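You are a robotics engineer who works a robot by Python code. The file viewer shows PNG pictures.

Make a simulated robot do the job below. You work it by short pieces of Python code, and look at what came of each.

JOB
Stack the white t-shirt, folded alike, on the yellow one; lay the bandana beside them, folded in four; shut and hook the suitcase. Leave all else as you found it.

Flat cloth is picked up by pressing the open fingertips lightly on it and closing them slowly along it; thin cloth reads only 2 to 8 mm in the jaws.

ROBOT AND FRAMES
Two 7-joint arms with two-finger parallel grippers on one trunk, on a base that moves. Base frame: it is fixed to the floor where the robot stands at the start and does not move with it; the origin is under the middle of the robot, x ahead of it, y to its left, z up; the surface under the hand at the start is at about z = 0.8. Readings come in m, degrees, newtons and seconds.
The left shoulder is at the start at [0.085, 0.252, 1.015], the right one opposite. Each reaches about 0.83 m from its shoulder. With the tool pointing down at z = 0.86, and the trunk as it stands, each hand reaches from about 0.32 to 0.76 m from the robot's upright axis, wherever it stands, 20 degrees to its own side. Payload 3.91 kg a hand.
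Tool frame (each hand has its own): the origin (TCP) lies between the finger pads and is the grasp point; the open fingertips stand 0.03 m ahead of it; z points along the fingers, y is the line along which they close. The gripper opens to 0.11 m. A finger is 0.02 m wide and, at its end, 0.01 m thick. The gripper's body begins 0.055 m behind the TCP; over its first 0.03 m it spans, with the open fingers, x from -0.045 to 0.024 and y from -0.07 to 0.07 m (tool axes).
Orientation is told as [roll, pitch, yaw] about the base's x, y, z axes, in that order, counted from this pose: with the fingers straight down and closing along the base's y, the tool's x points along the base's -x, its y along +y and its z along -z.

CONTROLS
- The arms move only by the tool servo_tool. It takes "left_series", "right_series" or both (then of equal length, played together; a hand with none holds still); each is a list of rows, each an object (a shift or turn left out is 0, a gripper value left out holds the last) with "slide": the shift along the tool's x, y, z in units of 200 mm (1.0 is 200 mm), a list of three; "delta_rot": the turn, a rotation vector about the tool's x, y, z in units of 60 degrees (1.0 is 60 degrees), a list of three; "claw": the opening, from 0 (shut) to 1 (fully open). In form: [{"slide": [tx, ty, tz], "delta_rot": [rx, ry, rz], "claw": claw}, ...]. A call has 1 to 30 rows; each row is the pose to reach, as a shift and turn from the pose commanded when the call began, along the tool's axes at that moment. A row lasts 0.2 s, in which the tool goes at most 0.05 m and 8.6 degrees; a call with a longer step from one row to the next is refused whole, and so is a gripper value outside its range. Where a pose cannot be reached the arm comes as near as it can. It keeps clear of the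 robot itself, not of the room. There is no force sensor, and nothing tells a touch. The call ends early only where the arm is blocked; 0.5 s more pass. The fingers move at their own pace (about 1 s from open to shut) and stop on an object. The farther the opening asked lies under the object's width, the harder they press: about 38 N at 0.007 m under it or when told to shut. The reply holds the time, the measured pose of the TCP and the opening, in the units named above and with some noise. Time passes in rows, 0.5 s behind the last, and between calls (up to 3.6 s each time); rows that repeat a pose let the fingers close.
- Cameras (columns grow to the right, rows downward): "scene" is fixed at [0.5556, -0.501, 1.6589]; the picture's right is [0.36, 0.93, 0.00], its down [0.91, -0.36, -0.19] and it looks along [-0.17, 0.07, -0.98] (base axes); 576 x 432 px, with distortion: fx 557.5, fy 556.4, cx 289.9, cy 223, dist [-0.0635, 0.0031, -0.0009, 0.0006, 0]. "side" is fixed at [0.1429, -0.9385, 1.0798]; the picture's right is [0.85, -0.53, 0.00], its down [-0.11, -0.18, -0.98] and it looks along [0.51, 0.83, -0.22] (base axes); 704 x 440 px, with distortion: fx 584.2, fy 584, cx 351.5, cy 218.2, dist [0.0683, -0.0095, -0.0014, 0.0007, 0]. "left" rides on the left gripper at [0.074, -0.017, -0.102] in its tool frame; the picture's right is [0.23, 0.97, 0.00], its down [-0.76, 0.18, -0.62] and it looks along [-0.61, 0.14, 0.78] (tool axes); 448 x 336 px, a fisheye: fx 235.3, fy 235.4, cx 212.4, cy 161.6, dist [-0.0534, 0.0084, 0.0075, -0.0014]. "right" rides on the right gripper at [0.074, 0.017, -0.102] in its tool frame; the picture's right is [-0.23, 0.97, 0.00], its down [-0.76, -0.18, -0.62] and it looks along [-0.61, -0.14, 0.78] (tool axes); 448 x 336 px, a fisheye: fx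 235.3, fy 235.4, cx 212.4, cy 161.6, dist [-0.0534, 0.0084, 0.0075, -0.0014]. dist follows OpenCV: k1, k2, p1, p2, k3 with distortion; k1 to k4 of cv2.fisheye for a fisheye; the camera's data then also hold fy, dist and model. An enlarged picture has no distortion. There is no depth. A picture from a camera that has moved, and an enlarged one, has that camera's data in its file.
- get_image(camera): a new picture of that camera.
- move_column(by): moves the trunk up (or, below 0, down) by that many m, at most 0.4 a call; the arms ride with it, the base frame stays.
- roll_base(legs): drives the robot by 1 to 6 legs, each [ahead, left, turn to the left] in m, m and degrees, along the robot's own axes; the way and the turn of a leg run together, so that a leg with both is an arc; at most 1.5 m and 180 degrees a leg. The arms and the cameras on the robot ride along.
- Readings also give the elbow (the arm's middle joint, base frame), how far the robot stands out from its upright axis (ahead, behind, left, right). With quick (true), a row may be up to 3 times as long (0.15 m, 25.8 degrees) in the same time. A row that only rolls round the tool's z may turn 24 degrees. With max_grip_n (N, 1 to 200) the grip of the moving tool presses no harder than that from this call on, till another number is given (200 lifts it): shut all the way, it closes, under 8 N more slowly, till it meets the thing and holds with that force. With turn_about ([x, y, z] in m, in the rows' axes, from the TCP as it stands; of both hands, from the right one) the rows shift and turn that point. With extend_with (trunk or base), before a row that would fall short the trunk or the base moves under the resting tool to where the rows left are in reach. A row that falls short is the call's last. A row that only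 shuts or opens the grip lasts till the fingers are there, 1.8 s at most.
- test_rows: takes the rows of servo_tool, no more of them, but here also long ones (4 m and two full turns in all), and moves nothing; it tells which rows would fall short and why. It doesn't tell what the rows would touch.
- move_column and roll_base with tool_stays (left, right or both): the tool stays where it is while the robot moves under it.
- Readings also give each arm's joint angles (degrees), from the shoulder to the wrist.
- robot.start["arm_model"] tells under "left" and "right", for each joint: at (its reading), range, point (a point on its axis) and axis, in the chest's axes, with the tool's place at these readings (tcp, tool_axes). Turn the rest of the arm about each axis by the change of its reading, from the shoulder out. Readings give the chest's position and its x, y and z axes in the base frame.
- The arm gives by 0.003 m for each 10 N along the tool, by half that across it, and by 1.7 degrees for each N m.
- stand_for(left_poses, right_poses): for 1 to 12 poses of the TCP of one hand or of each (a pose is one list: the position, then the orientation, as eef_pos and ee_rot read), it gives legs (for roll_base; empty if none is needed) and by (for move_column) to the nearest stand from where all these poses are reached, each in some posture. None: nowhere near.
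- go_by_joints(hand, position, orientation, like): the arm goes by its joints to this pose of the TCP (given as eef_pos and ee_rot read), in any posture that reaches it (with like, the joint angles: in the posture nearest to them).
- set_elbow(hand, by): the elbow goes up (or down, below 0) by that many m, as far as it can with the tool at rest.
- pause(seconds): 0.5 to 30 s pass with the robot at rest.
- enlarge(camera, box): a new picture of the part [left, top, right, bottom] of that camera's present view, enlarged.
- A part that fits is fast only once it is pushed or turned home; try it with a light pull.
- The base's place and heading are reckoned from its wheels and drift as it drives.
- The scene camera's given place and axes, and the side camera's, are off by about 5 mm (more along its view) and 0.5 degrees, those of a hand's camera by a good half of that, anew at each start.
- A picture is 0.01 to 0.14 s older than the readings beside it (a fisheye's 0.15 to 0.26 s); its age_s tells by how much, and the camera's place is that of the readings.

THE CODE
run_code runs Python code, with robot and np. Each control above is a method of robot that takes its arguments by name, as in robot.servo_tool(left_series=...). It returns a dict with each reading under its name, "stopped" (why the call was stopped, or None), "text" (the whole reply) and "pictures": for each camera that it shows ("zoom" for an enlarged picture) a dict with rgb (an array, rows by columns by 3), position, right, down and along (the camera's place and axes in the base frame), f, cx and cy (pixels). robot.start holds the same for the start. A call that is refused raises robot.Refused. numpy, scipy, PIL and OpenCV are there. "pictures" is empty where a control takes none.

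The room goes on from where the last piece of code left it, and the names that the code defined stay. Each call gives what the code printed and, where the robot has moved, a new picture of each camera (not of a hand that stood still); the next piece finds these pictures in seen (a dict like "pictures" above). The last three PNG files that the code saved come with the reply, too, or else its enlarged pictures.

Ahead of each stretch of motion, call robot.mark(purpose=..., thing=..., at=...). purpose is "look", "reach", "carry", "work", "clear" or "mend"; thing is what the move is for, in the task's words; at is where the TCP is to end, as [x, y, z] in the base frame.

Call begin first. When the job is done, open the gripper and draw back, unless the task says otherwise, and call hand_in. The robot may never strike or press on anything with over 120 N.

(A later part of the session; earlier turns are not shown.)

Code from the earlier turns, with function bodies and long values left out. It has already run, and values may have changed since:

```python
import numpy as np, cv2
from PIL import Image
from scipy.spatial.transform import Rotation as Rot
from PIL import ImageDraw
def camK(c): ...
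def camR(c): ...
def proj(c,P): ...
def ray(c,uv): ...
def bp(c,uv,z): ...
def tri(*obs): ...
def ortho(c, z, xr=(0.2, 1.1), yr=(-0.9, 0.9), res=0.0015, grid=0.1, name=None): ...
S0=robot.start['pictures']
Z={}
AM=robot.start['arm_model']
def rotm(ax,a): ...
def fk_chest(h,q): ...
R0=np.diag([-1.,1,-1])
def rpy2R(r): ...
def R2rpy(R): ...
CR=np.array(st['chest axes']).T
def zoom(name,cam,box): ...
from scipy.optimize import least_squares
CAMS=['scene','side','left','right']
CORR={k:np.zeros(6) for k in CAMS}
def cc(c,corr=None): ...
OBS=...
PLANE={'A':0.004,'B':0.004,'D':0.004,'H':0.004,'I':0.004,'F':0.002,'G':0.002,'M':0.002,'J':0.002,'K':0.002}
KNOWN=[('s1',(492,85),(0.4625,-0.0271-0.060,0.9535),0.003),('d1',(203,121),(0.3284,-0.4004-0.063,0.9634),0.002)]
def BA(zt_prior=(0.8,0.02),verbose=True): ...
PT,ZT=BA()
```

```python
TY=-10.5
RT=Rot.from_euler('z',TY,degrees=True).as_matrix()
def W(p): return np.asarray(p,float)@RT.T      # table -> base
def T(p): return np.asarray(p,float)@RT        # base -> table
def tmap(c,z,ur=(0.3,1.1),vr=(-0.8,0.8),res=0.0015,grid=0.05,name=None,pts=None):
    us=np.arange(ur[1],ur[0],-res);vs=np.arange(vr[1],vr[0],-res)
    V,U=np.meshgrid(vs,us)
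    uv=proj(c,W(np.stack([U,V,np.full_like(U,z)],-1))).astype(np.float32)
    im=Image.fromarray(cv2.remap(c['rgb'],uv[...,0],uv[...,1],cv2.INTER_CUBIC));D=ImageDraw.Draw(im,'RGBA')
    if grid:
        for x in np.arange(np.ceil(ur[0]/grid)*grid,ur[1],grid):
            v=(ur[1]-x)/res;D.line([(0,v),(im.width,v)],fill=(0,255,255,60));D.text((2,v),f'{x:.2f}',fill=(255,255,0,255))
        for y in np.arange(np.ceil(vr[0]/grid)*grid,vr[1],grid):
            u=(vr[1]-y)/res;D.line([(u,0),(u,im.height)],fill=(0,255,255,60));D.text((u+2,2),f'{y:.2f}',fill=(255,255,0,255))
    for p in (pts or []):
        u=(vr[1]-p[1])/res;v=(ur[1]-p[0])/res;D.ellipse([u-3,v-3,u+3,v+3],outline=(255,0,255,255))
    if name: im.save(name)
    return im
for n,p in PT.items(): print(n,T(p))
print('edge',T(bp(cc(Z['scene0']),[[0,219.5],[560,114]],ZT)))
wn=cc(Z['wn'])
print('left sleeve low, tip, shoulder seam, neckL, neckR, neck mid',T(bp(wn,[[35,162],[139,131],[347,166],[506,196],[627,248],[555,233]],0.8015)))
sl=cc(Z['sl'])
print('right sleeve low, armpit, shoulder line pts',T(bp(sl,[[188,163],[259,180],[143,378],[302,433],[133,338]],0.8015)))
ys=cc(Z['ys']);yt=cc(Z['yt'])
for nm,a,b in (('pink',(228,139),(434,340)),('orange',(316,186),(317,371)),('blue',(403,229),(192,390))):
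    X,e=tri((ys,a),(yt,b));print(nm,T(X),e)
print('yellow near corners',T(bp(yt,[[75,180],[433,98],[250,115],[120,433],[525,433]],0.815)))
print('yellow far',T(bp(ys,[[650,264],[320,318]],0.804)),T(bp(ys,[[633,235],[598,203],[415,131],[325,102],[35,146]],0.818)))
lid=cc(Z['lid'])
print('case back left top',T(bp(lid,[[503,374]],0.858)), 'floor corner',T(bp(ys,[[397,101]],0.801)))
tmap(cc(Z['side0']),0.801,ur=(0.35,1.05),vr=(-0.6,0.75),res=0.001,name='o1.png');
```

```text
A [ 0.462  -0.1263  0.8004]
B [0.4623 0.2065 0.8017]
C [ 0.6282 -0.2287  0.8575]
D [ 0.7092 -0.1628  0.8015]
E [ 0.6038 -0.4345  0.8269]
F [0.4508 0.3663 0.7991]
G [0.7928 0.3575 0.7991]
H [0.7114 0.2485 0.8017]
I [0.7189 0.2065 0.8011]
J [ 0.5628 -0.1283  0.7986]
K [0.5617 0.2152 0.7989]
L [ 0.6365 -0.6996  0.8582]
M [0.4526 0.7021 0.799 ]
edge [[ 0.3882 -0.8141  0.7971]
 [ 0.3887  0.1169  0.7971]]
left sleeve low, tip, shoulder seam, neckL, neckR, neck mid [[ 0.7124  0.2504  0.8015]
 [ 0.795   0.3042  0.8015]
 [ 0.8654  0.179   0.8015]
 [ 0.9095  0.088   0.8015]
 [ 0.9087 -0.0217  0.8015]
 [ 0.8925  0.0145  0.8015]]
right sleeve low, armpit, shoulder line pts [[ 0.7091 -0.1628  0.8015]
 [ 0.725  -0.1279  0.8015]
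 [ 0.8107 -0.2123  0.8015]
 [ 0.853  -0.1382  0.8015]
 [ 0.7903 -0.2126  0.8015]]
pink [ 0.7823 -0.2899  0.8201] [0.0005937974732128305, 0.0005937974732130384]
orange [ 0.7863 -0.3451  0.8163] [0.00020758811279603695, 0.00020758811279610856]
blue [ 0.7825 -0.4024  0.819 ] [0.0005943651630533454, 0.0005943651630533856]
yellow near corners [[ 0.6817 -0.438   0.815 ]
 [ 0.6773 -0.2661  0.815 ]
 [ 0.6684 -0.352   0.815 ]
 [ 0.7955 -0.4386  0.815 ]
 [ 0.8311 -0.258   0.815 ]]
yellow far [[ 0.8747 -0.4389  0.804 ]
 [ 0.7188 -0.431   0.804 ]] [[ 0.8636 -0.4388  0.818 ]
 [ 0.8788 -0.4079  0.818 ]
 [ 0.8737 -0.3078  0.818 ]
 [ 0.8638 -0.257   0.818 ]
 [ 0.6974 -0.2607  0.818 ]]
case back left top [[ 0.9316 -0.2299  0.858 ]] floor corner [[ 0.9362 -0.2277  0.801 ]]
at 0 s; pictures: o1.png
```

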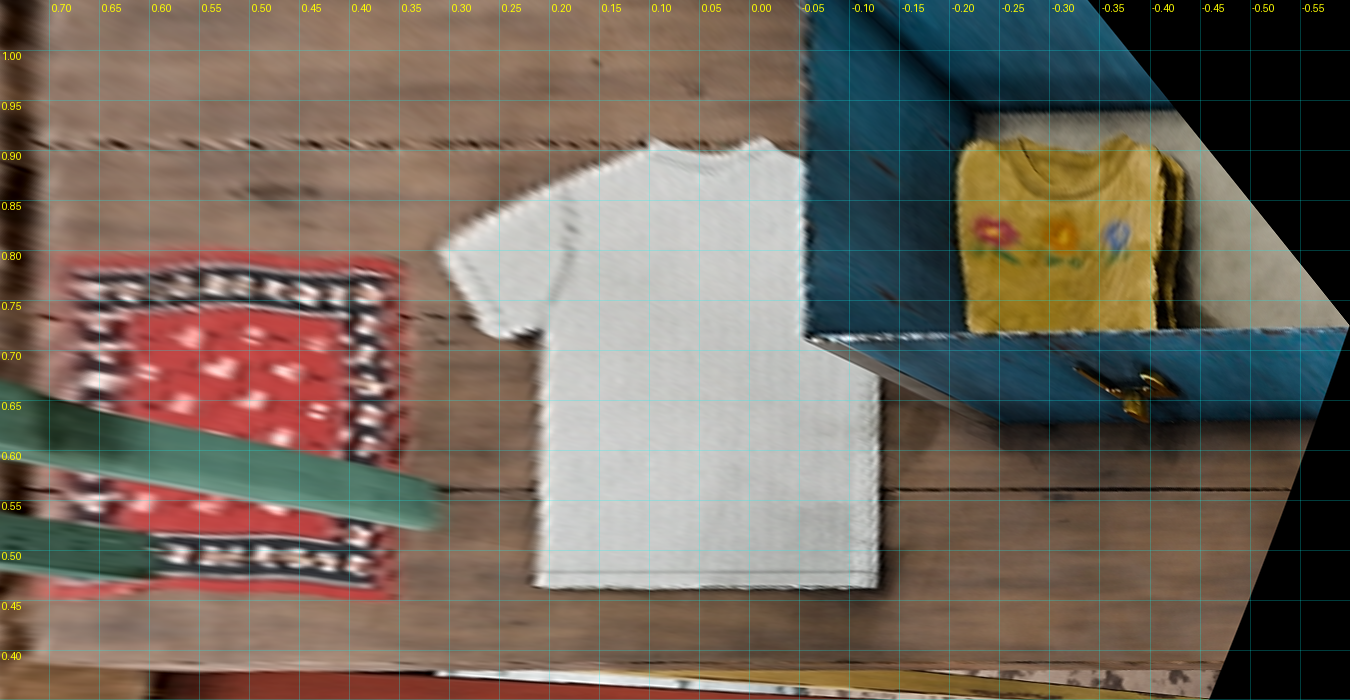

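```python
from scipy.spatial.transform import Slerp
from scipy.interpolate import PchipInterpolator, CubicSpline
def Rz(d): return Rot.from_euler('z',d,degrees=True).as_matrix()
def Rx(d): return Rot.from_euler('x',d,degrees=True).as_matrix()
def Ry(d): return Rot.from_euler('y',d,degrees=True).as_matrix()
ODO=np.zeros(3)   # odometry frame = Rz(ODO[2]) * true + ODO[:2]
def t2o(p,R=None):
    A=Rz(ODO[2])@RT;q=np.asarray(p,float)@A.T+np.r_[ODO[:2],0]
    return q if R is None else (q,A@R)
def o2t(p,R=None):
    A=Rz(ODO[2])@RT;q=(np.asarray(p,float)-np.r_[ODO[:2],0])@A
    return q if R is None else (q,A.T@R)
LAST=robot.start
def meas(h,r=None):
    r=r or LAST
    return np.array(r[h+'_eef_pos']),rpy2R(r[h+'_ee_rot'])
CMD={h:meas(h) for h in ('left','right')};CLAW={'left':0.11,'right':0.11}
def base_t(r=None):
    b=(r or LAST)['robot x, y, heading'];p=o2t([b[0],b[1],0]);return np.array([p[0],p[1],b[2]-TY-ODO[2]])
def tipT(h,r=None):
    p,R=o2t(*meas(h,r));return p+0.03*R[:,2],R
def cmdT(h):
    p,R=o2t(*CMD[h]);return p+0.03*R[:,2],R,CLAW[h]
def ori(yaw=0,lean_v=0,lean_u=0):
    # lean_v>0: wrist leans to +v ; lean_u>0: wrist leans to +u (away)
    return Rx(-lean_v)@Ry(lean_u)@Rz(yaw)@R0
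def mkrows(h,path,hyp=None):
    # path: list of (tip in table frame, R in table frame, opening m)
    p0,Rr=CMD[h];rows=[]
    for tip,R,w in path:
        p=np.asarray(tip,float)-0.03*R[:,2]
        if hyp is not None:
            b=base_t();A=Rz(b[2]-hyp[2]);p=A@(p-np.r_[hyp[:2],0])+np.r_[b[:2],0];R=A@R
        p,Ro=t2o(p,R)
        rows.append({'slide':[float(x) for x in Rr.T@(p-p0)/0.2],'delta_rot':[float(x) for x in Rot.from_matrix(Rr.T@Ro).as_rotvec()/np.radians(60)],'claw':float(np.clip(w/0.11,0,1))})
    return rows
def test(L=None,R=None,hyp=None):
    kw={}
    if L: kw['left_series']=mkrows('left',L,hyp)
    if R: kw['right_series']=mkrows('right',R,hyp)
    try: return robot.test_rows(**kw)['text']
    except robot.Refused as e: return 'REFUSED '+str(e)
def sidefold(u,vin,vf,sgn,z0,z1,lean,n,k=0.8,yaw=0,w=0.0):
    # sgn=+1: the flap goes towards +v
    l=abs(vin-vf);P=[]
    for s in np.linspace(0,1,n+1)[1:]:
        a=np.pi*s
        P.append((np.array([u,vf-sgn*l*np.cos(a),z0+(z1-z0)*s+k*l*np.sin(a)]),ori(yaw,sgn*lean*(3*s*s-2*s**3)),w))
    return P
Lp=[([0.785,-0.16,0.9],ori(),0.04),([0.785,-0.18,0.8],ori(),0.04)]+sidefold(0.785,-0.16,-0.05,1,0.8,0.815,40,6)
Rp=[([0.485,-0.10,0.9],ori(),0.04),([0.485,-0.10,0.8],ori(),0.04)]+sidefold(0.485,-0.085,-0.05,1,0.8,0.815,40,6)
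for hyp in ([0.18,0.08,-30],[0.18,0.05,-25],[0.17,0.08,-40],[0.2,0.1,-35]):
    print(hyp,test(Lp,Rp,np.array(hyp)),'\n')
rs=[robot.get_image(camera='side') for i in range(6)]
print(rs[0].keys())
print(np.array([r.get('left_eef_pos',[0]*3) for r in rs]))
```

```text
[0.18, 0.08, -30] right hand would fall short: row 1, 2, 3, 4, 5, 6, 7, 8 (row 1: joint 2 at its end (1 is at the shoulder); short by 0.1 m and 8.0 degrees; no clear posture reaches the last pose from here; it does with the base 0.0 m ahead and 0.1 to the left and the trunk moved by 0.15; it does with the tool turned by [26.0, 15.0, 0.0] degrees about the base axes; with extend_with the robot looks for a place from which the rows are in reach) 

[0.18, 0.05, -25] right hand would fall short: row 1, 2, 3, 4, 5, 6, 7, 8 (row 1: joint 2 at its end (1 is at the shoulder); short by 0.097 m and 7.0 degrees; no clear posture reaches the last pose from here; it does with the base 0.0 m ahead and 0.1 to the left and the trunk moved by 0.15; it does with the tool turned by [27.0, 13.0, 0.0] degrees about the base axes; with extend_with the robot looks for a place from which the rows are in reach) 

[0.17, 0.08, -40] right hand would fall short: row 1, 2, 3, 4, 5, 6, 7, 8 (row 1: joint 2 at its end (1 is at the shoulder); short by 0.169 m and 14.0 degrees; no clear posture reaches the last pose from here; it does with the base 0.0 m ahead and 0.2 to the left and the trunk moved by 0.15; with extend_with the robot looks for a place from which the rows are in reach) 

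[0.2, 0.1, -35] right hand would fall short: row 1, 2, 3, 4, 5, 6, 7, 8 (row 1: joint 2 at its end (1 is at the shoulder); short by 0.103 m and 10.0 degrees; no clear posture reaches the last pose from here; it does with the base 0.0 m ahead and 0.1 to the left and the trunk moved by 0.15; it does with the tool turned by [25.0, 17.0, 0.0] degrees about the base axes; with extend_with the robot looks for a place from which the rows are in reach) 

dict_keys(['stopped', 'text', 'taken', 'pictures'])
[[0 0 0]
 [0 0 0]
 [0 0 0]
 [0 0 0]
 [0 0 0]
 [0 0 0]]
at 0 s; pictures: scene, side
```

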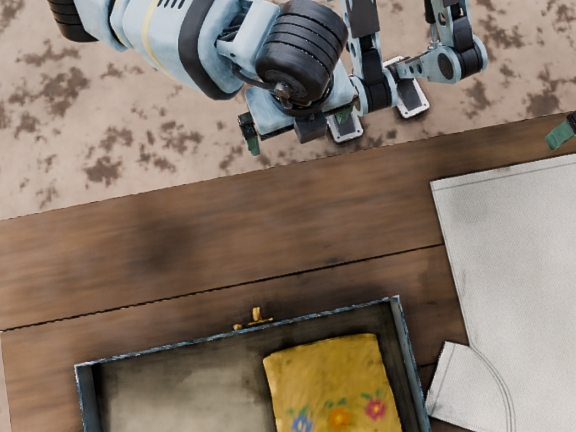

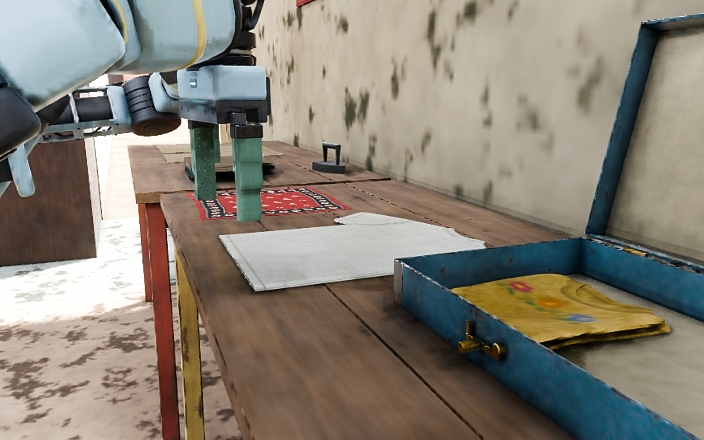

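```python
LIM={h:np.array(AM[h]['range'],float) for h in AM}
def ik(h,p,R,q0,iters=60,qpref=None,wn=0.0):
    q=np.array(q0,float);lo,hi=LIM[h][:,0]+1,LIM[h][:,1]-1
    for it in range(iters):
        pc,Rc,pts,axs=fk_chest(h,q)
        e=np.r_[p-pc,0.3*Rot.from_matrix(R@Rc.T).as_rotvec()]
        if np.linalg.norm(e)<2e-4: break
        J=np.r_[np.cross(axs,pc-pts).T,0.3*axs.T]
        free=np.ones(7,bool)
        for _ in range(3):
            Jf=J*free;dq=Jf.T@np.linalg.solve(Jf@Jf.T+1e-4*np.eye(6),e)
            bad=((q<=lo)&(dq<0))|((q>=hi)&(dq>0))
            if not bad.any():break
            free&=~bad
        m=np.abs(dq).max()
        if m>0.3:dq*=0.3/m
        q=np.clip(q+np.degrees(dq),lo,hi)
    pc,Rc,pts,axs=fk_chest(h,q)
    return q,np.linalg.norm(np.r_[p-pc,0.3*Rot.from_matrix(R@Rc.T).as_rotvec()]),pts
CH0=(np.array([0.0673,0,1.0267]),CR.copy())   # chest in the robot's own frame
def chestT(hyp,ch=None):
    cp,cr=ch or CH0;A=Rz(hyp[2]);return A@cp+np.r_[hyp[:2],0],A@cr
def sols(h,tip,R,hyp,ch=None,n=40,seed=0):
    cp,cr=chestT(hyp,ch);p=cr.T@(np.asarray(tip)-0.03*R[:,2]-cp);Rc=cr.T@R;out=[]
    rng=np.random.default_rng(seed)
    for i in range(n):
        q0=rng.uniform(LIM[h][:,0],LIM[h][:,1]);q0[1]=rng.uniform(-10,85);q0[0]=rng.uniform(40,165)
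        q,e,pts=ik(h,p,Rc,q0)
        if e<1e-3: out.append((q,pts@cr.T+cp))
    out.sort(key=lambda s:s[1][3][2])
    return out
hyp=np.array([0.18,0.08,-30])
for h,P in (('right',Rp),('left',Lp)):
    for i in (1,-1):
        ss=sols(h,P[i][0],P[i][1],hyp);print(h,i,len(ss))
        for q,pts in ss[::max(1,len(ss)//7)]: print('  ',q.round(0),'elbow',pts[3].round(2),'wrist',pts[5].round(2))
```

```text
right 1 21
   [ 103.   11.  -70.  121.   78. -114.   74.] elbow [ 0.38 -0.36  0.9 ] wrist [ 0.48 -0.1   1.02]
   [ 104.   11.  -71.  121. -101.  113. -105.] elbow [ 0.38 -0.37  0.91] wrist [ 0.48 -0.1   1.02]
   [ 108.   12.  -74.  121.  -99.  109. -105.] elbow [ 0.38 -0.37  0.92] wrist [ 0.48 -0.1   1.02]
   [ 116.   14.  -82.  121.   86. -100.   76.] elbow [ 0.38 -0.39  0.97] wrist [ 0.48 -0.1   1.02]
   [ 135.   14.  -98.  121.  -84.   80. -104.] elbow [ 0.38 -0.39  1.07] wrist [ 0.48 -0.1   1.02]
   [ 141.   13. -103.  121.   99.  -74.   75.] elbow [ 0.38 -0.38  1.1 ] wrist [ 0.48 -0.1   1.02]
   [ 166.    2. -124.  121.  119.  -46.   64.] elbow [ 0.36 -0.3   1.22] wrist [ 0.48 -0.1   1.02]
right -1 0
left 1 20
   [ 109.    4.  -53.   55. -125.  108. -110.] elbow [0.66 0.09 0.94] wrist [ 0.78 -0.18  1.02]
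   [ 113.    6.  -61.   55.   64. -104.   72.] elbow [0.67 0.1  0.96] wrist [ 0.78 -0.18  1.02]
   [ 115.    7.  -68.   55. -110.  101. -106.] elbow [0.67 0.1  0.97] wrist [ 0.78 -0.18  1.02]
   [118.   8. -73.  55.  75. -99.  74.] elbow [0.68 0.11 0.98] wrist [ 0.78 -0.18  1.02]
   [125.   9. -88.  55.  89. -91.  75.] elbow [0.68 0.11 1.01] wrist [ 0.78 -0.18  1.02]
   [ 132.    8. -104.   55.  -77.   83. -105.] elbow [0.68 0.11 1.05] wrist [ 0.78 -0.18  1.02]
   [ 133.    8. -106.   55.  -75.   82. -106.] elbow [0.67 0.11 1.05] wrist [ 0.78 -0.18  1.02]
   [ 139.    6. -120.   55.  118.  -76.   72.] elbow [0.67 0.1  1.08] wrist [ 0.78 -0.18  1.02]
   [ 141.    4. -125.   55.  124.  -74.   70.] elbow [0.66 0.09 1.09] wrist [ 0.78 -0.18  1.02]
   [ 142.    3. -128.   55.  127.  -72.   69.] elbow [0.66 0.09 1.1 ] wrist [ 0.78 -0.18  1.02]
left -1 33
   [  63.   24.   11.  111.   63. -114.   53.] elbow [0.59 0.29 0.76] wrist [0.78 0.2  0.98]
   [  62.   28.    8.  111.   67. -109.   55.] elbow [0.6  0.32 0.77] wrist [0.78 0.2  0.98]
   [  61.   37.    1.  111.   74. -100.   59.] elbow [0.6  0.36 0.79] wrist [0.78 0.2  0.98]
   [ 125.   75.  -96.  111.  -72.   49. -122.] elbow [0.64 0.47 1.01] wrist [0.78 0.2  0.98]
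   [ 144.   73. -118.  111.  114.  -43.   55.] elbow [0.64 0.47 1.04] wrist [0.78 0.2  0.98]
   [ 160.   69. -138.  111.  121.  -37.   51.] elbow [0.64 0.46 1.07] wrist [0.78 0.2  0.98]
   [150. -22. 125. 111. 101.  91. 125.] elbow [0.58 0.02 1.13] wrist [0.78 0.2  0.98]
   [153. -20. 129. 111. -82. -88. -56.] elbow [0.59 0.03 1.15] wrist [0.78 0.2  0.98]
   [166.  -6. 146. 111.  86.  68. 124.] elbow [0.6  0.11 1.21] wrist [0.78 0.2  0.98]
at 0 s; pictures: none, as the robot has not moved
```

```python
def sync(r,hands=('left','right')):
    global LAST
    LAST=r
    for h in hands: CMD[h]=meas(h,r)
def chest_own(r=None):
    r=r or LAST;b=r['robot x, y, heading'];A=Rz(-b[2])
    return A@(np.array(r['chest position'])-np.r_[b[0],b[1],0]),A@np.array(r['chest axes']).T
robot.mark(purpose='reach',thing='white t-shirt',at=[float(x) for x in t2o([0.785,-0.18,0.83])])
r=robot.move_column(by=0.1);print(r['text']);sync(r)
CH1=chest_own();print(CH1)
```

```text
time: 1.8
left_eef_pos: [0.4638, -0.026, 1.0835]
left_ee_rot: [0.0, 0.1, 0.0]
left_width: 0.11
left_joint angles: [122.2, 3.5, -65.3, 85.6, 91.6, -115.1, 83.2]
left_elbow: [0.401, 0.2457, 1.1422]
right_eef_pos: [0.3285, -0.4006, 1.0922]
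right_ee_rot: [0.1, 0.3, 0.1]
right_width: 0.1101
right_joint angles: [40.5, 108.4, 12.4, 125.7, 119.3, -98.2, 37.9]
right_elbow: [0.0754, -0.5671, 1.224]
trunk travel left (down, up): [-0.375, 0.139]
robot x, y, heading: [0.0006, 0.0015, 0.1]
stands out: [0.513, 0.299, 0.32, 0.644]
chest position: [0.0523, 0.0004, 1.1207]
chest axes: [[0.8747, 0.0001, -0.4847], [0.0, 1.0, 0.0001], [0.4847, -0.0001, 0.8747]]
(array([ 0.0517, -0.0012,  1.1207]), array([[ 0.8747,  0.0017,  0.4847],
       [-0.0014,  1.    , -0.0009],
       [-0.4847,  0.0001,  0.8747]]))
at 2 s; pictures: scene, right, left, side
```

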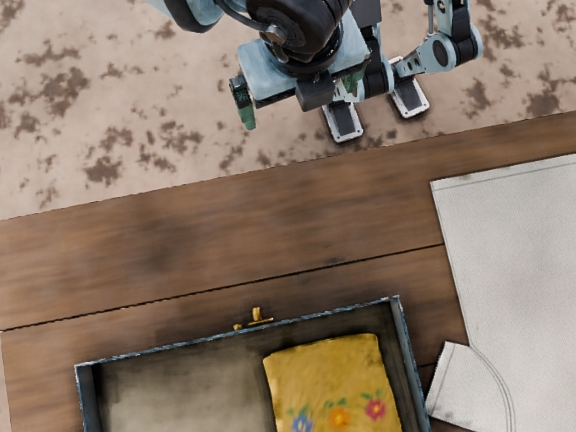

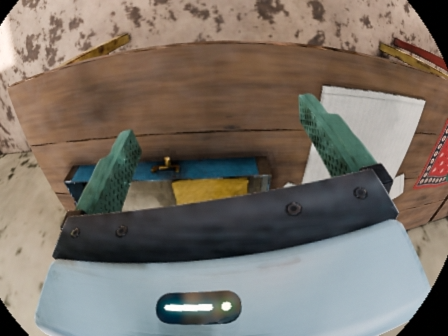

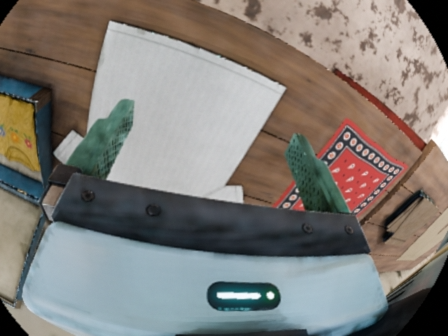

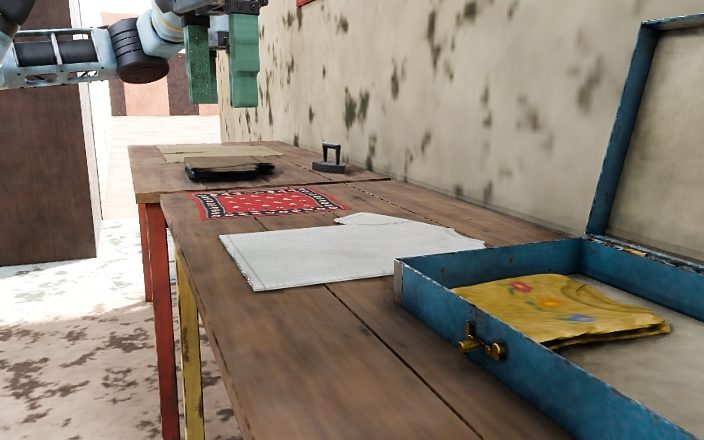

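```python
def tag(c,cam,r=None):
    c['cam']=cam
    if cam in('scene','side'): c['M']=camR(S0[cam])
    else:
        Rt=meas(cam,r)[1];Rt0=meas(cam,robot.start)[1];c['M']=camR(S0[cam])@Rt0@Rt.T
    return c
def zoom(name,cam,box):
    Z[name]=tag(robot.enlarge(camera=cam,box=[int(b) for b in box])['pictures']['zoom'],cam);Z[name]['odo']=ODO.copy()
    return Z[name]
def shot(name,cam):
    Z[name]=tag(robot.get_image(camera=cam)['pictures'][cam],cam);Z[name]['odo']=ODO.copy()
    return Z[name]
def true_cam(c,odo=None):
    d=cc(c)
    if c['cam'] in('left','right'):
        o=ODO if odo is None else odo;A=Rz(-o[2])
        d['position']=A@(d['position']-np.r_[o[:2],0])
        for a in('right','down','along'): d[a]=A@d[a]
    return d
for k in('left','right','side'): shot(k+'1',k)
for hyp in ([0.2,0.08,-30],[0.2,0.1,-35],[0.21,0.11,-35]):
  hyp=np.array(hyp);print(hyp)
  for lean in (20,30,40):
    ss=sols('right',[0.485,0.0,0.81],ori(0,lean),hyp,CH1,n=25)
    print(' lean',lean,len(ss),[ (s[0].round(0).tolist(),s[1][3].round(2).tolist()) for s in ss[:1]+ss[-1:]])
  ss=sols('left',[0.785,-0.185,0.8],ori(),hyp,CH1,n=10);print(' L',[(s[0].round(0).tolist()) for s in ss[:1]])
```

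```text
[  0.2    0.08 -30.  ]
 lean 20 10 [([100.0, -14.0, -95.0, 104.0, 71.0, -114.0, 88.0], [0.44, -0.23, 1.0]), ([133.0, -22.0, -114.0, 104.0, 97.0, -79.0, 91.0], [0.46, -0.19, 1.17])]
 lean 30 10 [([106.0, -21.0, -102.0, 98.0, 78.0, -114.0, 91.0], [0.46, -0.2, 1.04]), ([112.0, -22.0, -106.0, 98.0, 83.0, -108.0, 92.0], [0.46, -0.19, 1.07])]
 lean 40 0 []
 L [[85.0, -22.0, 4.0, 50.0, -16.0, -106.0, 41.0]]
[  0.2   0.1 -35. ]
 lean 20 10 [([100.0, -14.0, -96.0, 103.0, 70.0, -113.0, 82.0], [0.42, -0.23, 1.01]), ([131.0, -22.0, -113.0, 103.0, 94.0, -81.0, 87.0], [0.44, -0.19, 1.16])]
 lean 30 10 [([106.0, -21.0, -102.0, 98.0, 75.0, -114.0, 86.0], [0.43, -0.19, 1.04]), ([109.0, -22.0, -104.0, 98.0, 77.0, -111.0, 86.0], [0.44, -0.19, 1.05])]
 lean 40 0 []
 L [[84.0, -21.0, 11.0, 53.0, -22.0, -107.0, 39.0]]
[  0.21   0.11 -35.  ]
 lean 20 10 [([100.0, -12.0, -96.0, 106.0, 70.0, -113.0, 84.0], [0.43, -0.23, 1.01]), ([136.0, -22.0, -115.0, 106.0, 97.0, -76.0, 88.0], [0.44, -0.18, 1.18])]
 lean 30 9 [([107.0, -20.0, -103.0, 101.0, 75.0, -114.0, 87.0], [0.44, -0.19, 1.04]), ([116.0, -22.0, -108.0, 101.0, 84.0, -104.0, 89.0], [0.45, -0.18, 1.09])]
 lean 40 0 []
 L [[84.0, -21.0, 9.0, 53.0, -20.0, -107.0, 42.0]]
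at 2 s; pictures: none, as the robot has not moved
```

```python
for h in('left','right'):
    p,R,pts,axs=fk_chest(h,np.zeros(7));print(h,p,'\n',R,'\n',np.c_[pts,axs].round(3))
```

```text
left [ 0.02    0.2521 -0.83  ] 
 [[-1.      0.      0.0002]
 [ 0.      1.      0.0001]
 [-0.0002  0.0001 -1.    ]] 
 [[ 0.02   0.182  0.     0.    -1.     0.   ]
 [ 0.02   0.252  0.     1.     0.     0.   ]
 [ 0.02   0.252 -0.1   -0.    -0.     1.   ]
 [ 0.05   0.252 -0.333 -0.    -1.    -0.   ]
 [ 0.02   0.252 -0.431 -0.    -0.     1.   ]
 [ 0.02   0.252 -0.64  -0.    -1.    -0.   ]
 [ 0.02   0.252 -0.695 -0.    -0.     1.   ]]
right [ 0.0201 -0.2522 -0.8299] 
 [[-1.     -0.0001 -0.    ]
 [-0.0001  1.     -0.0002]
 [ 0.     -0.0002 -1.    ]] 
 [[ 0.02  -0.182  0.     0.    -1.     0.   ]
 [ 0.02  -0.252  0.    -1.     0.     0.   ]
 [ 0.02  -0.252 -0.1   -0.    -0.    -1.   ]
 [ 0.05  -0.252 -0.333  0.    -1.     0.   ]
 [ 0.02  -0.252 -0.431 -0.    -0.    -1.   ]
 [ 0.02  -0.252 -0.64   0.    -1.     0.   ]
 [ 0.02  -0.252 -0.695 -0.    -0.    -1.   ]]
at 2 s; pictures: none, as the robot has not moved
```

```python
import warnings;warnings.filterwarnings('ignore')
E0=np.array([0.03,0,-0.333]);F0=np.array([-0.03,0,-0.307])
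_q4=np.linspace(2,144,400);_d=np.array([np.linalg.norm(E0+Ry(-q)@F0) for q in _q4]);_i=_d.argmax()
def aik(h,tip,R,hyp,ch,n=72,wsign=-1):
    s=1 if h=='left' else -1
    cp,cr=chestT(hyp,ch);Rc=cr.T@R;S=np.array([0.02,s*0.252,0])
    d=cr.T@(np.asarray(tip,float)-0.22*R[:,2]-cp)-S;D=np.linalg.norm(d)
    if D>_d[_i]-0.002 or D<_d[-1]: return None
    q4=np.interp(-D,-_d[_i:],_q4[_i:]);w=E0+Ry(-q4)@F0
    A=Rot.align_vectors([d],[w])[0]
    R3=Rot.from_rotvec(np.outer(np.linspace(0,2*np.pi,n,endpoint=False),d/D))*A
    e=R3.as_euler('YXZ',degrees=True);Q=np.zeros((n,7));Q[:,0]=-e[:,0];Q[:,1]=s*e[:,1];Q[:,2]=s*e[:,2];Q[:,3]=q4
    Q[:,0]=(Q[:,0]+128)%360-128
    Rw=(R3*Rot.from_matrix(Ry(-q4))).inv()*Rot.from_matrix(Rc@R0.T)
    e=Rw.as_euler('ZYZ',degrees=True)
    Q[:,4]=s*e[:,0];Q[:,5]=-e[:,1];Q[:,6]=s*e[:,2]
    if wsign>0: Q[:,4]=(Q[:,4]+360)%360-180;Q[:,6]=(Q[:,6]+360)%360-180;Q[:,5]*=-1
    mar=np.minimum(Q-LIM[h][:,0],LIM[h][:,1]-Q).min(1)
    El=(R3.apply(E0)+S)@cr.T+cp
    return Q,mar,El,cr@(S+d)+cp,cr@S+cp,D
def best(h,tip,R,hyp,ch,zmin=0.93):
    o=aik(h,tip,R,hyp,ch)
    if o is None: return -99,None,None,None
    Q,mar,El,Wr,Sh,D=o;m=np.where(El[:,2]>zmin,mar,-90);i=m.argmax()
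    return min(m[i],(0.64-D)*500),Q[i],El[i],Wr
print(best('left',*tipT('left'),base_t(),CH1),LAST['left_joint angles'])
def segd(a,b,c,d):
    t=np.linspace(0,1,12)[:,None];P=a+(b-a)*t;Qq=c+(d-c)*t
    return np.linalg.norm(P[:,None]-Qq[None],axis=2).min()
res=[]
for u0 in (0.17,0.2,0.23):
  for v0 in np.arange(0.0,0.25,0.03):
    for ph in (-15,-25,-35,-45,-55):
        hyp=np.array([u0,v0,ph])
        a=best('left',[0.785,-0.185,0.8],ori(),hyp,CH1);b=best('left',[0.785,0.07,0.81],ori(0,30),hyp,CH1)
        c=best('right',[0.485,-0.105,0.8],ori(),hyp,CH1);d=best('right',[0.485,0.0,0.81],ori(0,25),hyp,CH1)
        m=[a[0],b[0],c[0],d[0]]
        if min(m)>0:
            cp,cr=chestT(hyp,CH1);Sh=cr@np.array([0.02,0.252,0])+cp
            res.append((min(m),u0,round(v0,2),ph,np.round(m,0),round(segd(Sh,a[2],c[3],c[3]),2),round(segd(Sh,b[2],d[3],d[3]),2),round(np.linalg.norm(d[3]-cp),2)))
res.sort(key=lambda x:-x[0])
for x in res[:15]:print(x)
```

```text
(np.float64(24.177416339853792), array([145.1655,   7.7105, -94.8243,  85.9914, 116.0262, -90.8226,
        77.3565]), array([0.3157, 0.3305, 1.2561]), array([0.4611, 0.059 , 1.2735])) [122.2, 3.5, -65.3, 85.6, 91.6, -115.1, 83.2]
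(np.float64(10.984002377108313), 0.23, np.float64(0.24), -55, array([17., 21., 34., 11.]), np.float64(0.33), np.float64(0.26), np.float64(0.27))
(np.float64(10.084670107458283), 0.23, np.float64(0.15), -35, array([10., 29., 20., 12.]), np.float64(0.29), np.float64(0.25), np.float64(0.24))
(np.float64(9.594422389310349), 0.23, np.float64(0.09), -25, array([11., 34., 13., 10.]), np.float64(0.28), np.float64(0.24), np.float64(0.24))
(np.float64(9.338238812814465), 0.23, np.float64(0.18), -45, array([20., 23., 30.,  9.]), np.float64(0.32), np.float64(0.24), np.float64(0.25))
(np.float64(8.304427839179146), 0.2, np.float64(0.24), -55, array([10., 27., 30.,  8.]), np.float64(0.3), np.float64(0.26), np.float64(0.3))
(np.float64(8.28442885938719), 0.2, np.float64(0.18), -45, array([12., 29., 36.,  8.]), np.float64(0.29), np.float64(0.24), np.float64(0.28))
(np.float64(7.830210805320814), 0.23, np.float64(0.21), -45, array([ 8., 26., 31., 13.]), np.float64(0.3), np.float64(0.27), np.float64(0.26))
(np.float64(7.483932474201314), 0.23, np.float64(0.03), -15, array([12., 40.,  8.,  7.]), np.float64(0.25), np.float64(0.22), np.float64(0.25))
(np.float64(7.438246489911485), 0.23, np.float64(0.12), -35, array([22., 27., 20.,  7.]), np.float64(0.31), np.float64(0.22), np.float64(0.24))
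(np.float64(7.130907814020256), 0.23, np.float64(0.21), -55, array([30., 19., 32.,  7.]), np.float64(0.34), np.float64(0.23), np.float64(0.26))
(np.float64(6.776490447191222), 0.2, np.float64(0.12), -35, array([13., 33., 27.,  7.]), np.float64(0.28), np.float64(0.23), np.float64(0.27))
(np.float64(5.300334970161543), 0.2, np.float64(0.06), -25, array([13., 39., 20.,  5.]), np.float64(0.26), np.float64(0.22), np.float64(0.27))
(np.float64(5.163797292935641), 0.23, np.float64(0.06), -25, array([23., 32., 14.,  5.]), np.float64(0.29), np.float64(0.21), np.float64(0.24))
(np.float64(5.106769140581818), 0.23, np.float64(0.15), -45, array([32., 21., 29.,  5.]), np.float64(0.33), np.float64(0.21), np.float64(0.25))
(np.float64(4.608781461442518), 0.2, np.float64(0.21), -55, array([22., 25., 28.,  5.]), np.float64(0.32), np.float64(0.23), np.float64(0.29))
at 2 s; pictures: none, as the robot has not moved
```

```python
def leg_to(goal,frm=None):
    b=base_t() if frm is None else np.array(frm,float);d=(Rz(-b[2])@np.r_[np.array(goal[:2])-b[:2],0])[:2];th=np.radians(goal[2]-b[2])
    if abs(th)<1e-4: return [float(d[0]),float(d[1]),0.0]
    V=np.array([[np.sin(th),-(1-np.cos(th))],[1-np.cos(th),np.sin(th)]])/th
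    x=np.linalg.solve(V,d);return [float(x[0]),float(x[1]),float(np.degrees(th))]
def drive(*goals,**kw):
    legs=[];b=base_t()
    for g in goals: legs.append(leg_to(g,b));b=np.array(g,float)
    r=robot.roll_base(legs=legs,**kw);sync(r);print(r['text']);print('base in table frame',base_t());return r
print(base_t(),leg_to([0.22,0.12,-33]))
r=drive([0.22,0.12,-33])
```

```text
[ 0.0003  0.0016 10.6   ] [0.19722337972558768, 0.16272857842824917, -43.6]
time: 4.6
left_eef_pos: [0.5576, -0.2611, 1.0847]
left_ee_rot: [0.0, 0.0, -43.6]
left_width: 0.11
left_joint angles: [122.3, 3.5, -65.3, 85.6, 91.7, -115.2, 83.3]
left_elbow: [0.7, -0.0228, 1.1456]
right_eef_pos: [0.203, -0.4394, 1.0933]
right_ee_rot: [0.0, 0.2, -43.7]
right_width: 0.1101
right_joint angles: [40.6, 108.5, 12.5, 125.7, 119.3, -98.2, 38.0]
right_elbow: [-0.0928, -0.3865, 1.2258]
trunk travel left (down, up): [-0.375, 0.139]
robot x, y, heading: [0.2426, 0.0761, -43.4]
stands out: [0.513, 0.299, 0.32, 0.644]
chest position: [0.2788, 0.0432, 1.1187]
chest axes: [[0.6333, -0.6035, -0.4845], [0.6898, 0.724, -0.0002], [0.3509, -0.3341, 0.8748]]
base in table frame [  0.2247   0.119  -32.9   ]
at 5 s; pictures: scene, right, left, side
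```

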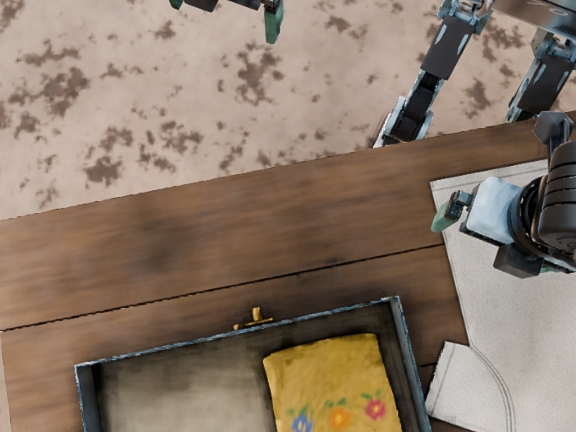

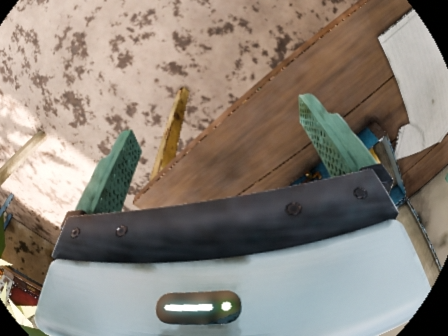

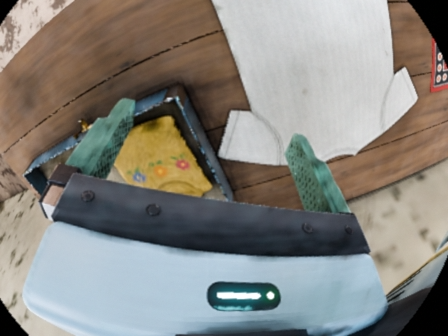

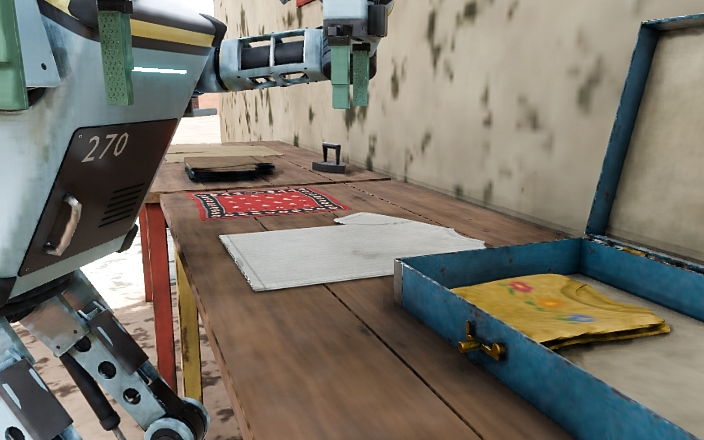

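```python
c=zoom('l3','left',[150,60,310,220]);c2=zoom('l4','left',[80,70,240,210]);shot('left2','left')
tmap(true_cam(Z['left2']),0.801,ur=(0.42,1.0),vr=(-0.5,0.4),res=0.0008,name='o1.png',pts=[T(p) for p in PT.values()])
for k in('l3','l4'): Image.fromarray(Z[k]['rgb']).resize((896,896),Image.LANCZOS).save(k+'.png')
```

```text
at 5 s; pictures: o1.png, l3.png, l4.png
```

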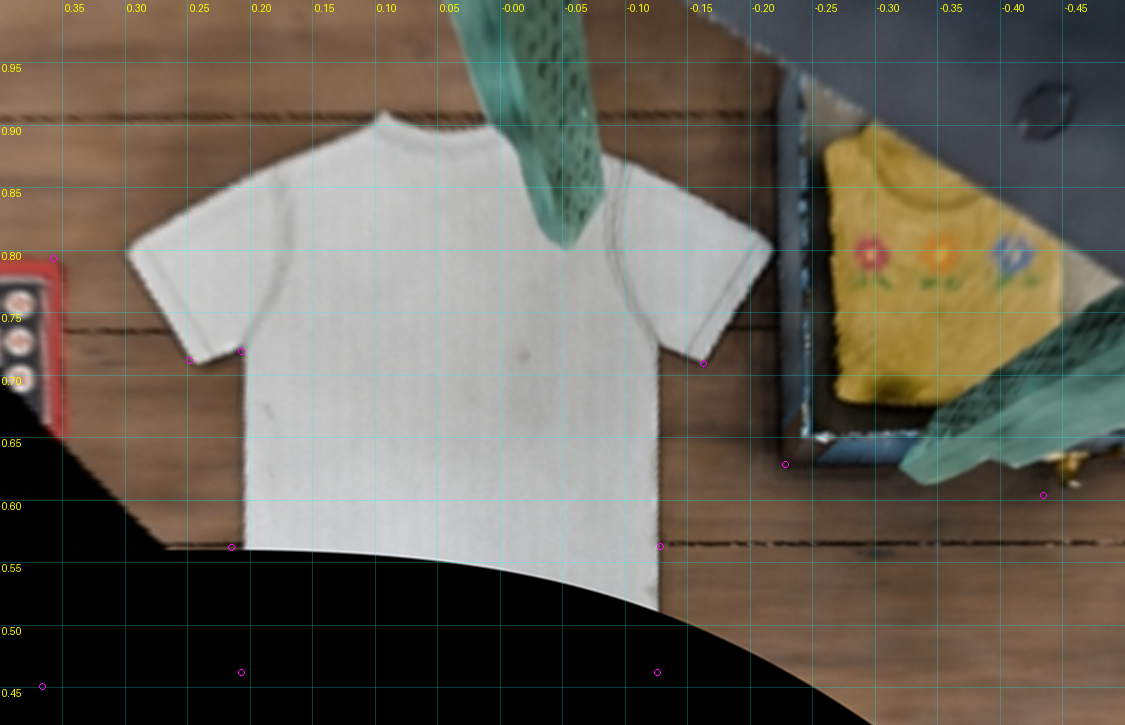

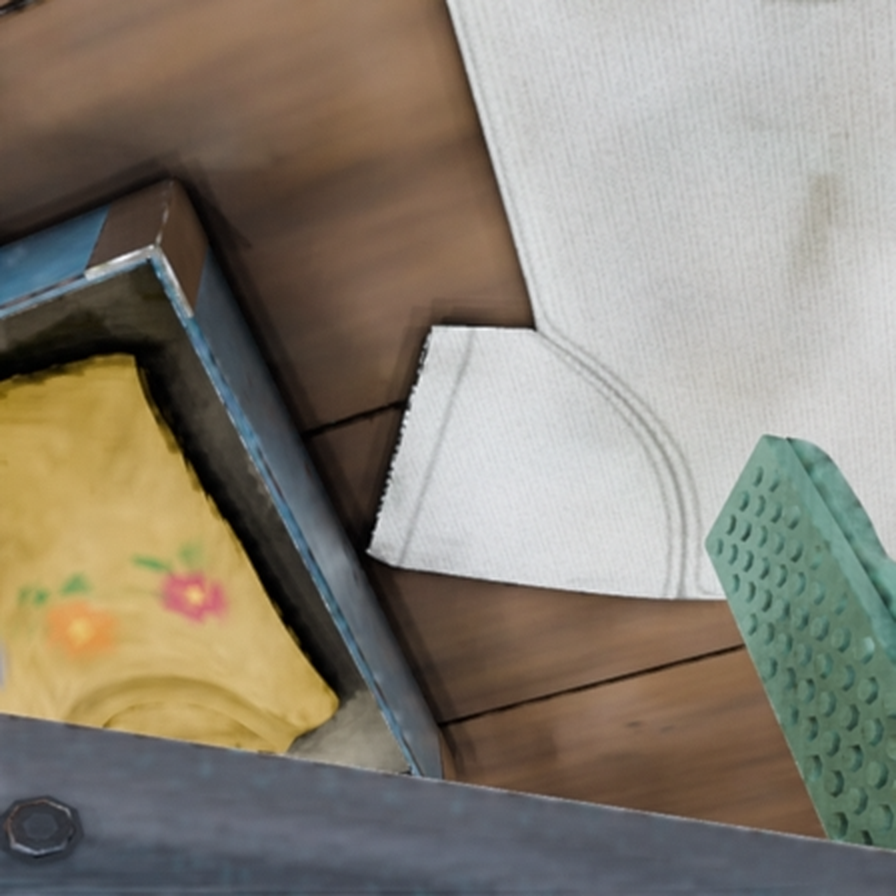

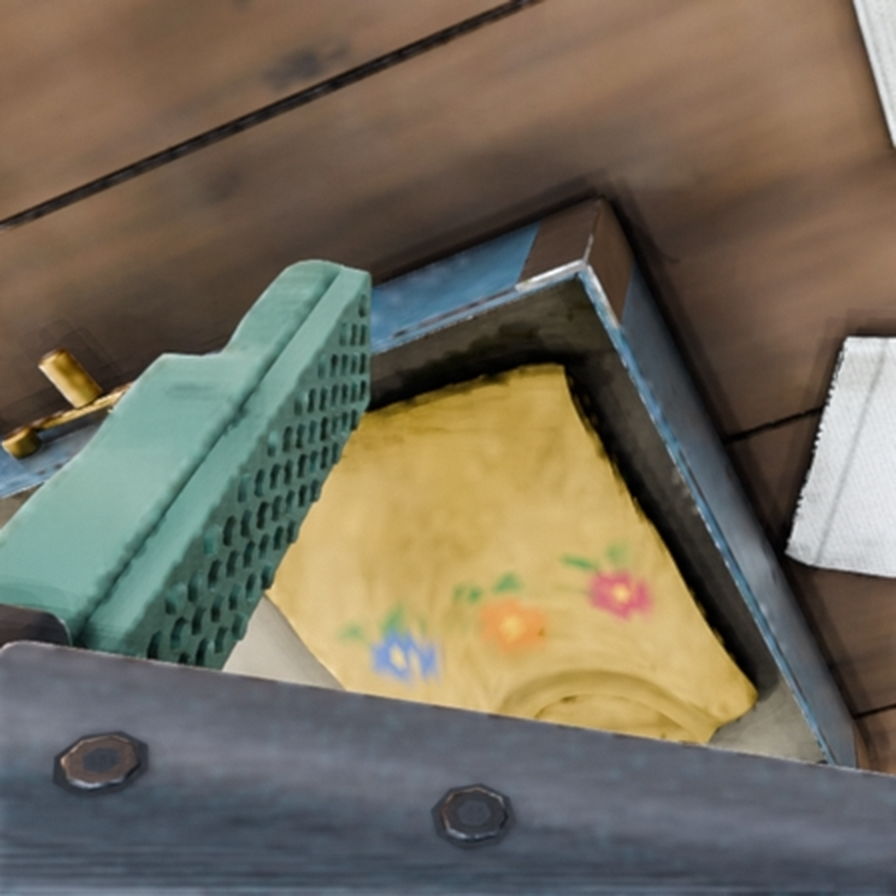

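```python
def flow(h,wps,n=None,vmax=0.04,wmax=7.0,start=None,ease=0.6):
    # smooth path through waypoints (tip,R,opening); returns list of rows' poses
    P=[start or cmdT(h)]+list(wps)
    pos=np.array([p[0] for p in P],float);Rs=Rot.from_matrix([p[1] for p in P]);ws=np.array([p[2] for p in P],float)
    tcp=pos-0.03*np.array([p[1][:,2] for p in P])
    d=np.maximum(np.linalg.norm(np.diff(tcp,axis=0),axis=1)/vmax,np.degrees((Rs[:-1].inv()*Rs[1:]).magnitude())/wmax)
    d=np.maximum(d,0.3);t=np.r_[0,np.cumsum(d)]
    if n is None: n=max(2,int(np.ceil(t[-1]*(1+0.5*ease))))
    s=np.linspace(0,1,n+1)[1:];s=(1-ease)*s+ease*(3*s*s-2*s**3);tt=np.minimum(s*t[-1],t[-1])
    pp=PchipInterpolator(t,pos)(tt);rr=Slerp(t,Rs)(tt).as_matrix();ww=np.interp(tt,t,ws)
    out=[];last=ws[0]
    for i in range(n):
        w=ww[i]
        if abs(w-last)<0.0035 or (0<abs(w-ws[-1])<0.0035): w=last if abs(w-last)<0.0035 and abs(w-ws[-1])>1e-9 else ws[-1]
        last=w;out.append((pp[i],rr[i],float(w)))
    return out
def show(r=None):
    r=r or LAST
    for h in('left','right'):
        p,R=tipT(h,r);c=cmdT(h)
        print(h,'tip',p,'err mm',((p-c[0])*1000).round(1),'rot err',np.degrees(Rot.from_matrix(R@c[1].T).as_rotvec()).round(1),'w',r[h+'_width'],'q',r[h+'_joint angles'],'elbow',o2t(r[h+'_elbow']).round(2))
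def go(L=None,R=None,check=True,quiet=False,**kw):
    global LAST
    n=max(len(L or []),len(R or []))
    if L: L=list(L)+[L[-1]]*(n-len(L))
    if R: R=list(R)+[R[-1]]*(n-len(R))
    for a in range(0,n,30):
        k=dict(kw);l=L[a:a+30] if L else None;rr=R[a:a+30] if R else None
        if check:
            t=test(l,rr)
            if 'short' in t or 'REFUSED' in t: print('NOT MOVED:',t);return None
        if l:k['left_series']=mkrows('left',l)
        if rr:k['right_series']=mkrows('right',rr)
        r=robot.servo_tool(**k);LAST=r
        for h,P in(('left',l),('right',rr)):
            if P:
                tip,Rm,w=P[-1];CMD[h]=t2o(np.asarray(tip,float)-0.03*Rm[:,2],Rm);CLAW[h]=w
        extra=[x for x in r['text'].split('\n') if x.split(':')[0] not in r]
        if r['stopped'] or extra: print('STOPPED',r['stopped'],extra)
        if r['stopped']: show();return r
    if not quiet: show()
    return r
def mark(purpose,thing,tip): robot.mark(purpose=purpose,thing=thing,at=[round(float(x),3) for x in t2o(np.array(tip,float)+[0,0,0.03])])
L=flow('left',[([0.76,-0.17,0.90],ori(),0.045),([0.79,-0.1745,0.825],ori(),0.045)])
print(len(L),test(L))
mark('reach','white t-shirt',[0.79,-0.1745,0.8])
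go(L=L)
o=aik('right',[0.478,-0.098,0.83],ori(),base_t(),CH1)
for q,m,e in zip(*o[:3]):
    if m>0: print(q.round(0),m.round(0),e.round(2))
```

```text
10 every row is in reach
left tip [ 0.7909 -0.1768  0.8234] err mm [ 0.9 -2.3 -1.6] rot err [-0.   0.1 -0. ] w 0.0451 q [111.3, 6.5, -88.6, 51.5, 83.9, -85.7, 78.2] elbow [0.7  0.12 1.07]
right tip [ 0.2794 -0.3951  1.0633] err mm [-0.2 -0.1  0. ] rot err [0. 0. 0.] w 0.1101 q [40.5, 108.4, 12.4, 125.8, 119.2, -98.1, 38.0] elbow [-0.02 -0.4   1.23]
[ 168.  -13. -144.  127.  128.  -19.   53.] 2.0 [ 0.39 -0.18  1.33]
[ 165.  -10. -142.  127.  120.  -23.   60.] 5.0 [ 0.39 -0.2   1.33]
[ 162.   -7. -140.  127.  113.  -27.   65.] 7.0 [ 0.39 -0.22  1.32]
[ 159.   -3. -137.  127.  108.  -31.   69.] 10.0 [ 0.39 -0.24  1.31]
[ 156.   -0. -135.  127.  104.  -35.   71.] 12.0 [ 0.39 -0.26  1.3 ]
[ 153.    3. -132.  127.  101.  -40.   73.] 15.0 [ 0.39 -0.28  1.28]
[ 150.    5. -129.  127.   98.  -45.   74.] 17.0 [ 0.39 -0.3   1.27]
[ 146.    8. -127.  127.   96.  -49.   75.] 17.0 [ 0.39 -0.32  1.25]
[ 143.   11. -123.  127.   94.  -54.   75.] 17.0 [ 0.39 -0.33  1.23]
[ 139.   13. -120.  127.   92.  -58.   75.] 17.0 [ 0.38 -0.34  1.21]
[ 135.   15. -117.  127.   90.  -63.   75.] 17.0 [ 0.38 -0.36  1.19]
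[ 131.   17. -113.  127.   88.  -68.   75.] 17.0 [ 0.38 -0.36  1.17]
[ 127.   18. -109.  127.   86.  -72.   75.] 17.0 [ 0.37 -0.37  1.15]
[ 123.   20. -105.  127.   84.  -77.   75.] 17.0 [ 0.37 -0.38  1.12]
[ 118.   21. -101.  127.   82.  -81.   74.] 17.0 [ 0.37 -0.38  1.1 ]
[114.  21. -97. 127.  80. -86.  73.] 17.0 [ 0.36 -0.38  1.08]
[109.  22. -93. 127.  79. -90.  73.] 17.0 [ 0.36 -0.38  1.05]
[104.  22. -89. 127.  77. -95.  72.] 17.0 [ 0.35 -0.38  1.03]
[100.  21. -84. 127.  75. -99.  70.] 16.0 [ 0.35 -0.37  1.01]
[  95.   21.  -80.  127.   72. -104.   69.] 11.0 [ 0.34 -0.37  0.99]
[  91.   20.  -76.  127.   70. -108.   68.] 7.0 [ 0.34 -0.36  0.96]
[  86.   19.  -72.  127.   67. -113.   66.] 2.0 [ 0.33 -0.35  0.94]
at 7 s; pictures: scene, left, side
```

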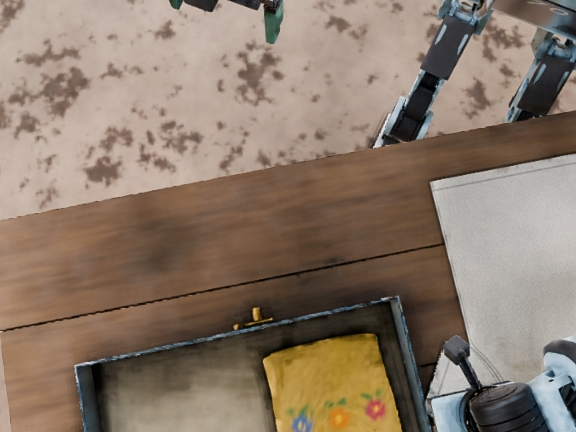

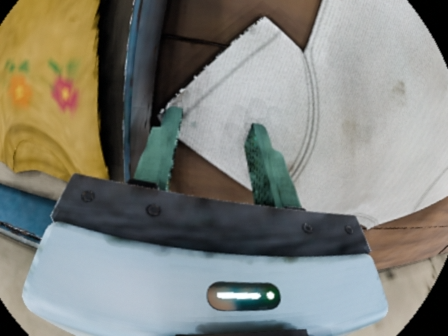

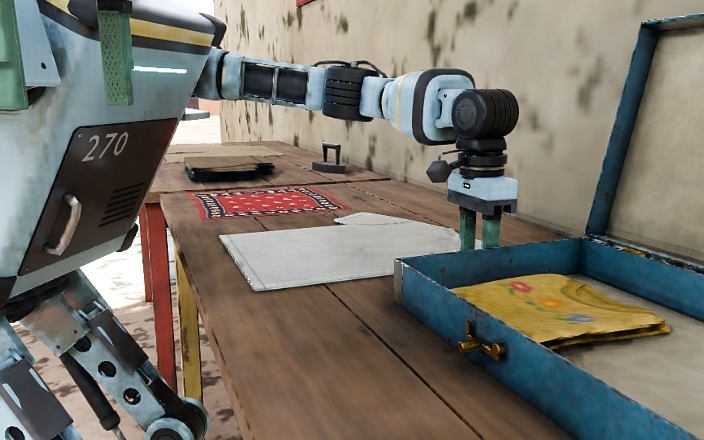

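```python
def fkT(h,q,hyp=None,ch=None):
    cp,cr=chestT(base_t() if hyp is None else hyp,ch or chest_own());p,R,pts,_=fk_chest(h,q)
    R=cr@R;return cr@p+cp+0.03*R[:,2],R,pts@cr.T+cp
def by_joints(h,tip,R,like):
    p,Ro=t2o(np.array(tip,float)-0.03*R[:,2],R)
    r=robot.go_by_joints(hand=h,position=[float(x) for x in p],orientation=[float(x) for x in R2rpy(Ro)],like=[float(x) for x in like])
    global LAST
    LAST=r;CMD[h]=(p,Ro);print(r['stopped'],[x for x in r['text'].split('\n') if x.split(':')[0] not in r]);show();return r
q0=np.array(LAST['right_joint angles']);o=aik('right',[0.478,-0.098,0.88],ori(),base_t(),CH1)
i=np.argmin(np.abs(o[0][:,5]+88)+1000*(o[1]<5));q1=o[0][i];print(q1,o[1][i])
for s in np.linspace(0,1,7):
    p,R,pts=fkT('right',q0+(q1-q0)*s);print(p.round(2),R[:,2].round(2),pts[3].round(2))
mark('reach','white t-shirt',[0.478,-0.098,0.8])
r=by_joints('right',[0.478,-0.098,0.88],ori(),q1)
```

```text
[119.9918  21.3525 -93.0746 128.1147  89.0609 -87.2993  73.7604] 15.885328392919206
[ 0.28 -0.4   1.06] [-0.  0. -1.] [-0.02 -0.4   1.23]
[ 0.3  -0.39  1.01] [ 0.11  0.17 -0.98] [-0.02 -0.42  1.14]
[ 0.35 -0.35  0.96] [ 0.17  0.31 -0.93] [ 0.02 -0.44  1.07]
[ 0.41 -0.29  0.93] [ 0.15  0.4  -0.91] [ 0.1  -0.45  1.03]
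[ 0.46 -0.21  0.92] [ 0.07  0.39 -0.92] [ 0.19 -0.45  1.03]
[ 0.48 -0.14  0.91] [ 0.01  0.25 -0.97] [ 0.28 -0.43  1.06]
[ 0.48 -0.1   0.88] [ 0. -0. -1.] [ 0.36 -0.38  1.12]
None []
left tip [ 0.7911 -0.1766  0.8237] err mm [ 1.1 -2.1 -1.3] rot err [-0.   0.1 -0. ] w 0.0451 q [111.6, 6.6, -88.5, 51.8, 83.9, -85.8, 78.3] elbow [0.7  0.12 1.07]
right tip [ 0.4791 -0.0972  0.8803] err mm [1.1 0.8 0.3] rot err [ 0.2  0.2 -0. ] w 0.1101 q [118.5, 21.3, -91.5, 127.5, 88.8, -89.0, 73.0] elbow [ 0.36 -0.38  1.11]
at 11 s; pictures: scene, right, side
```

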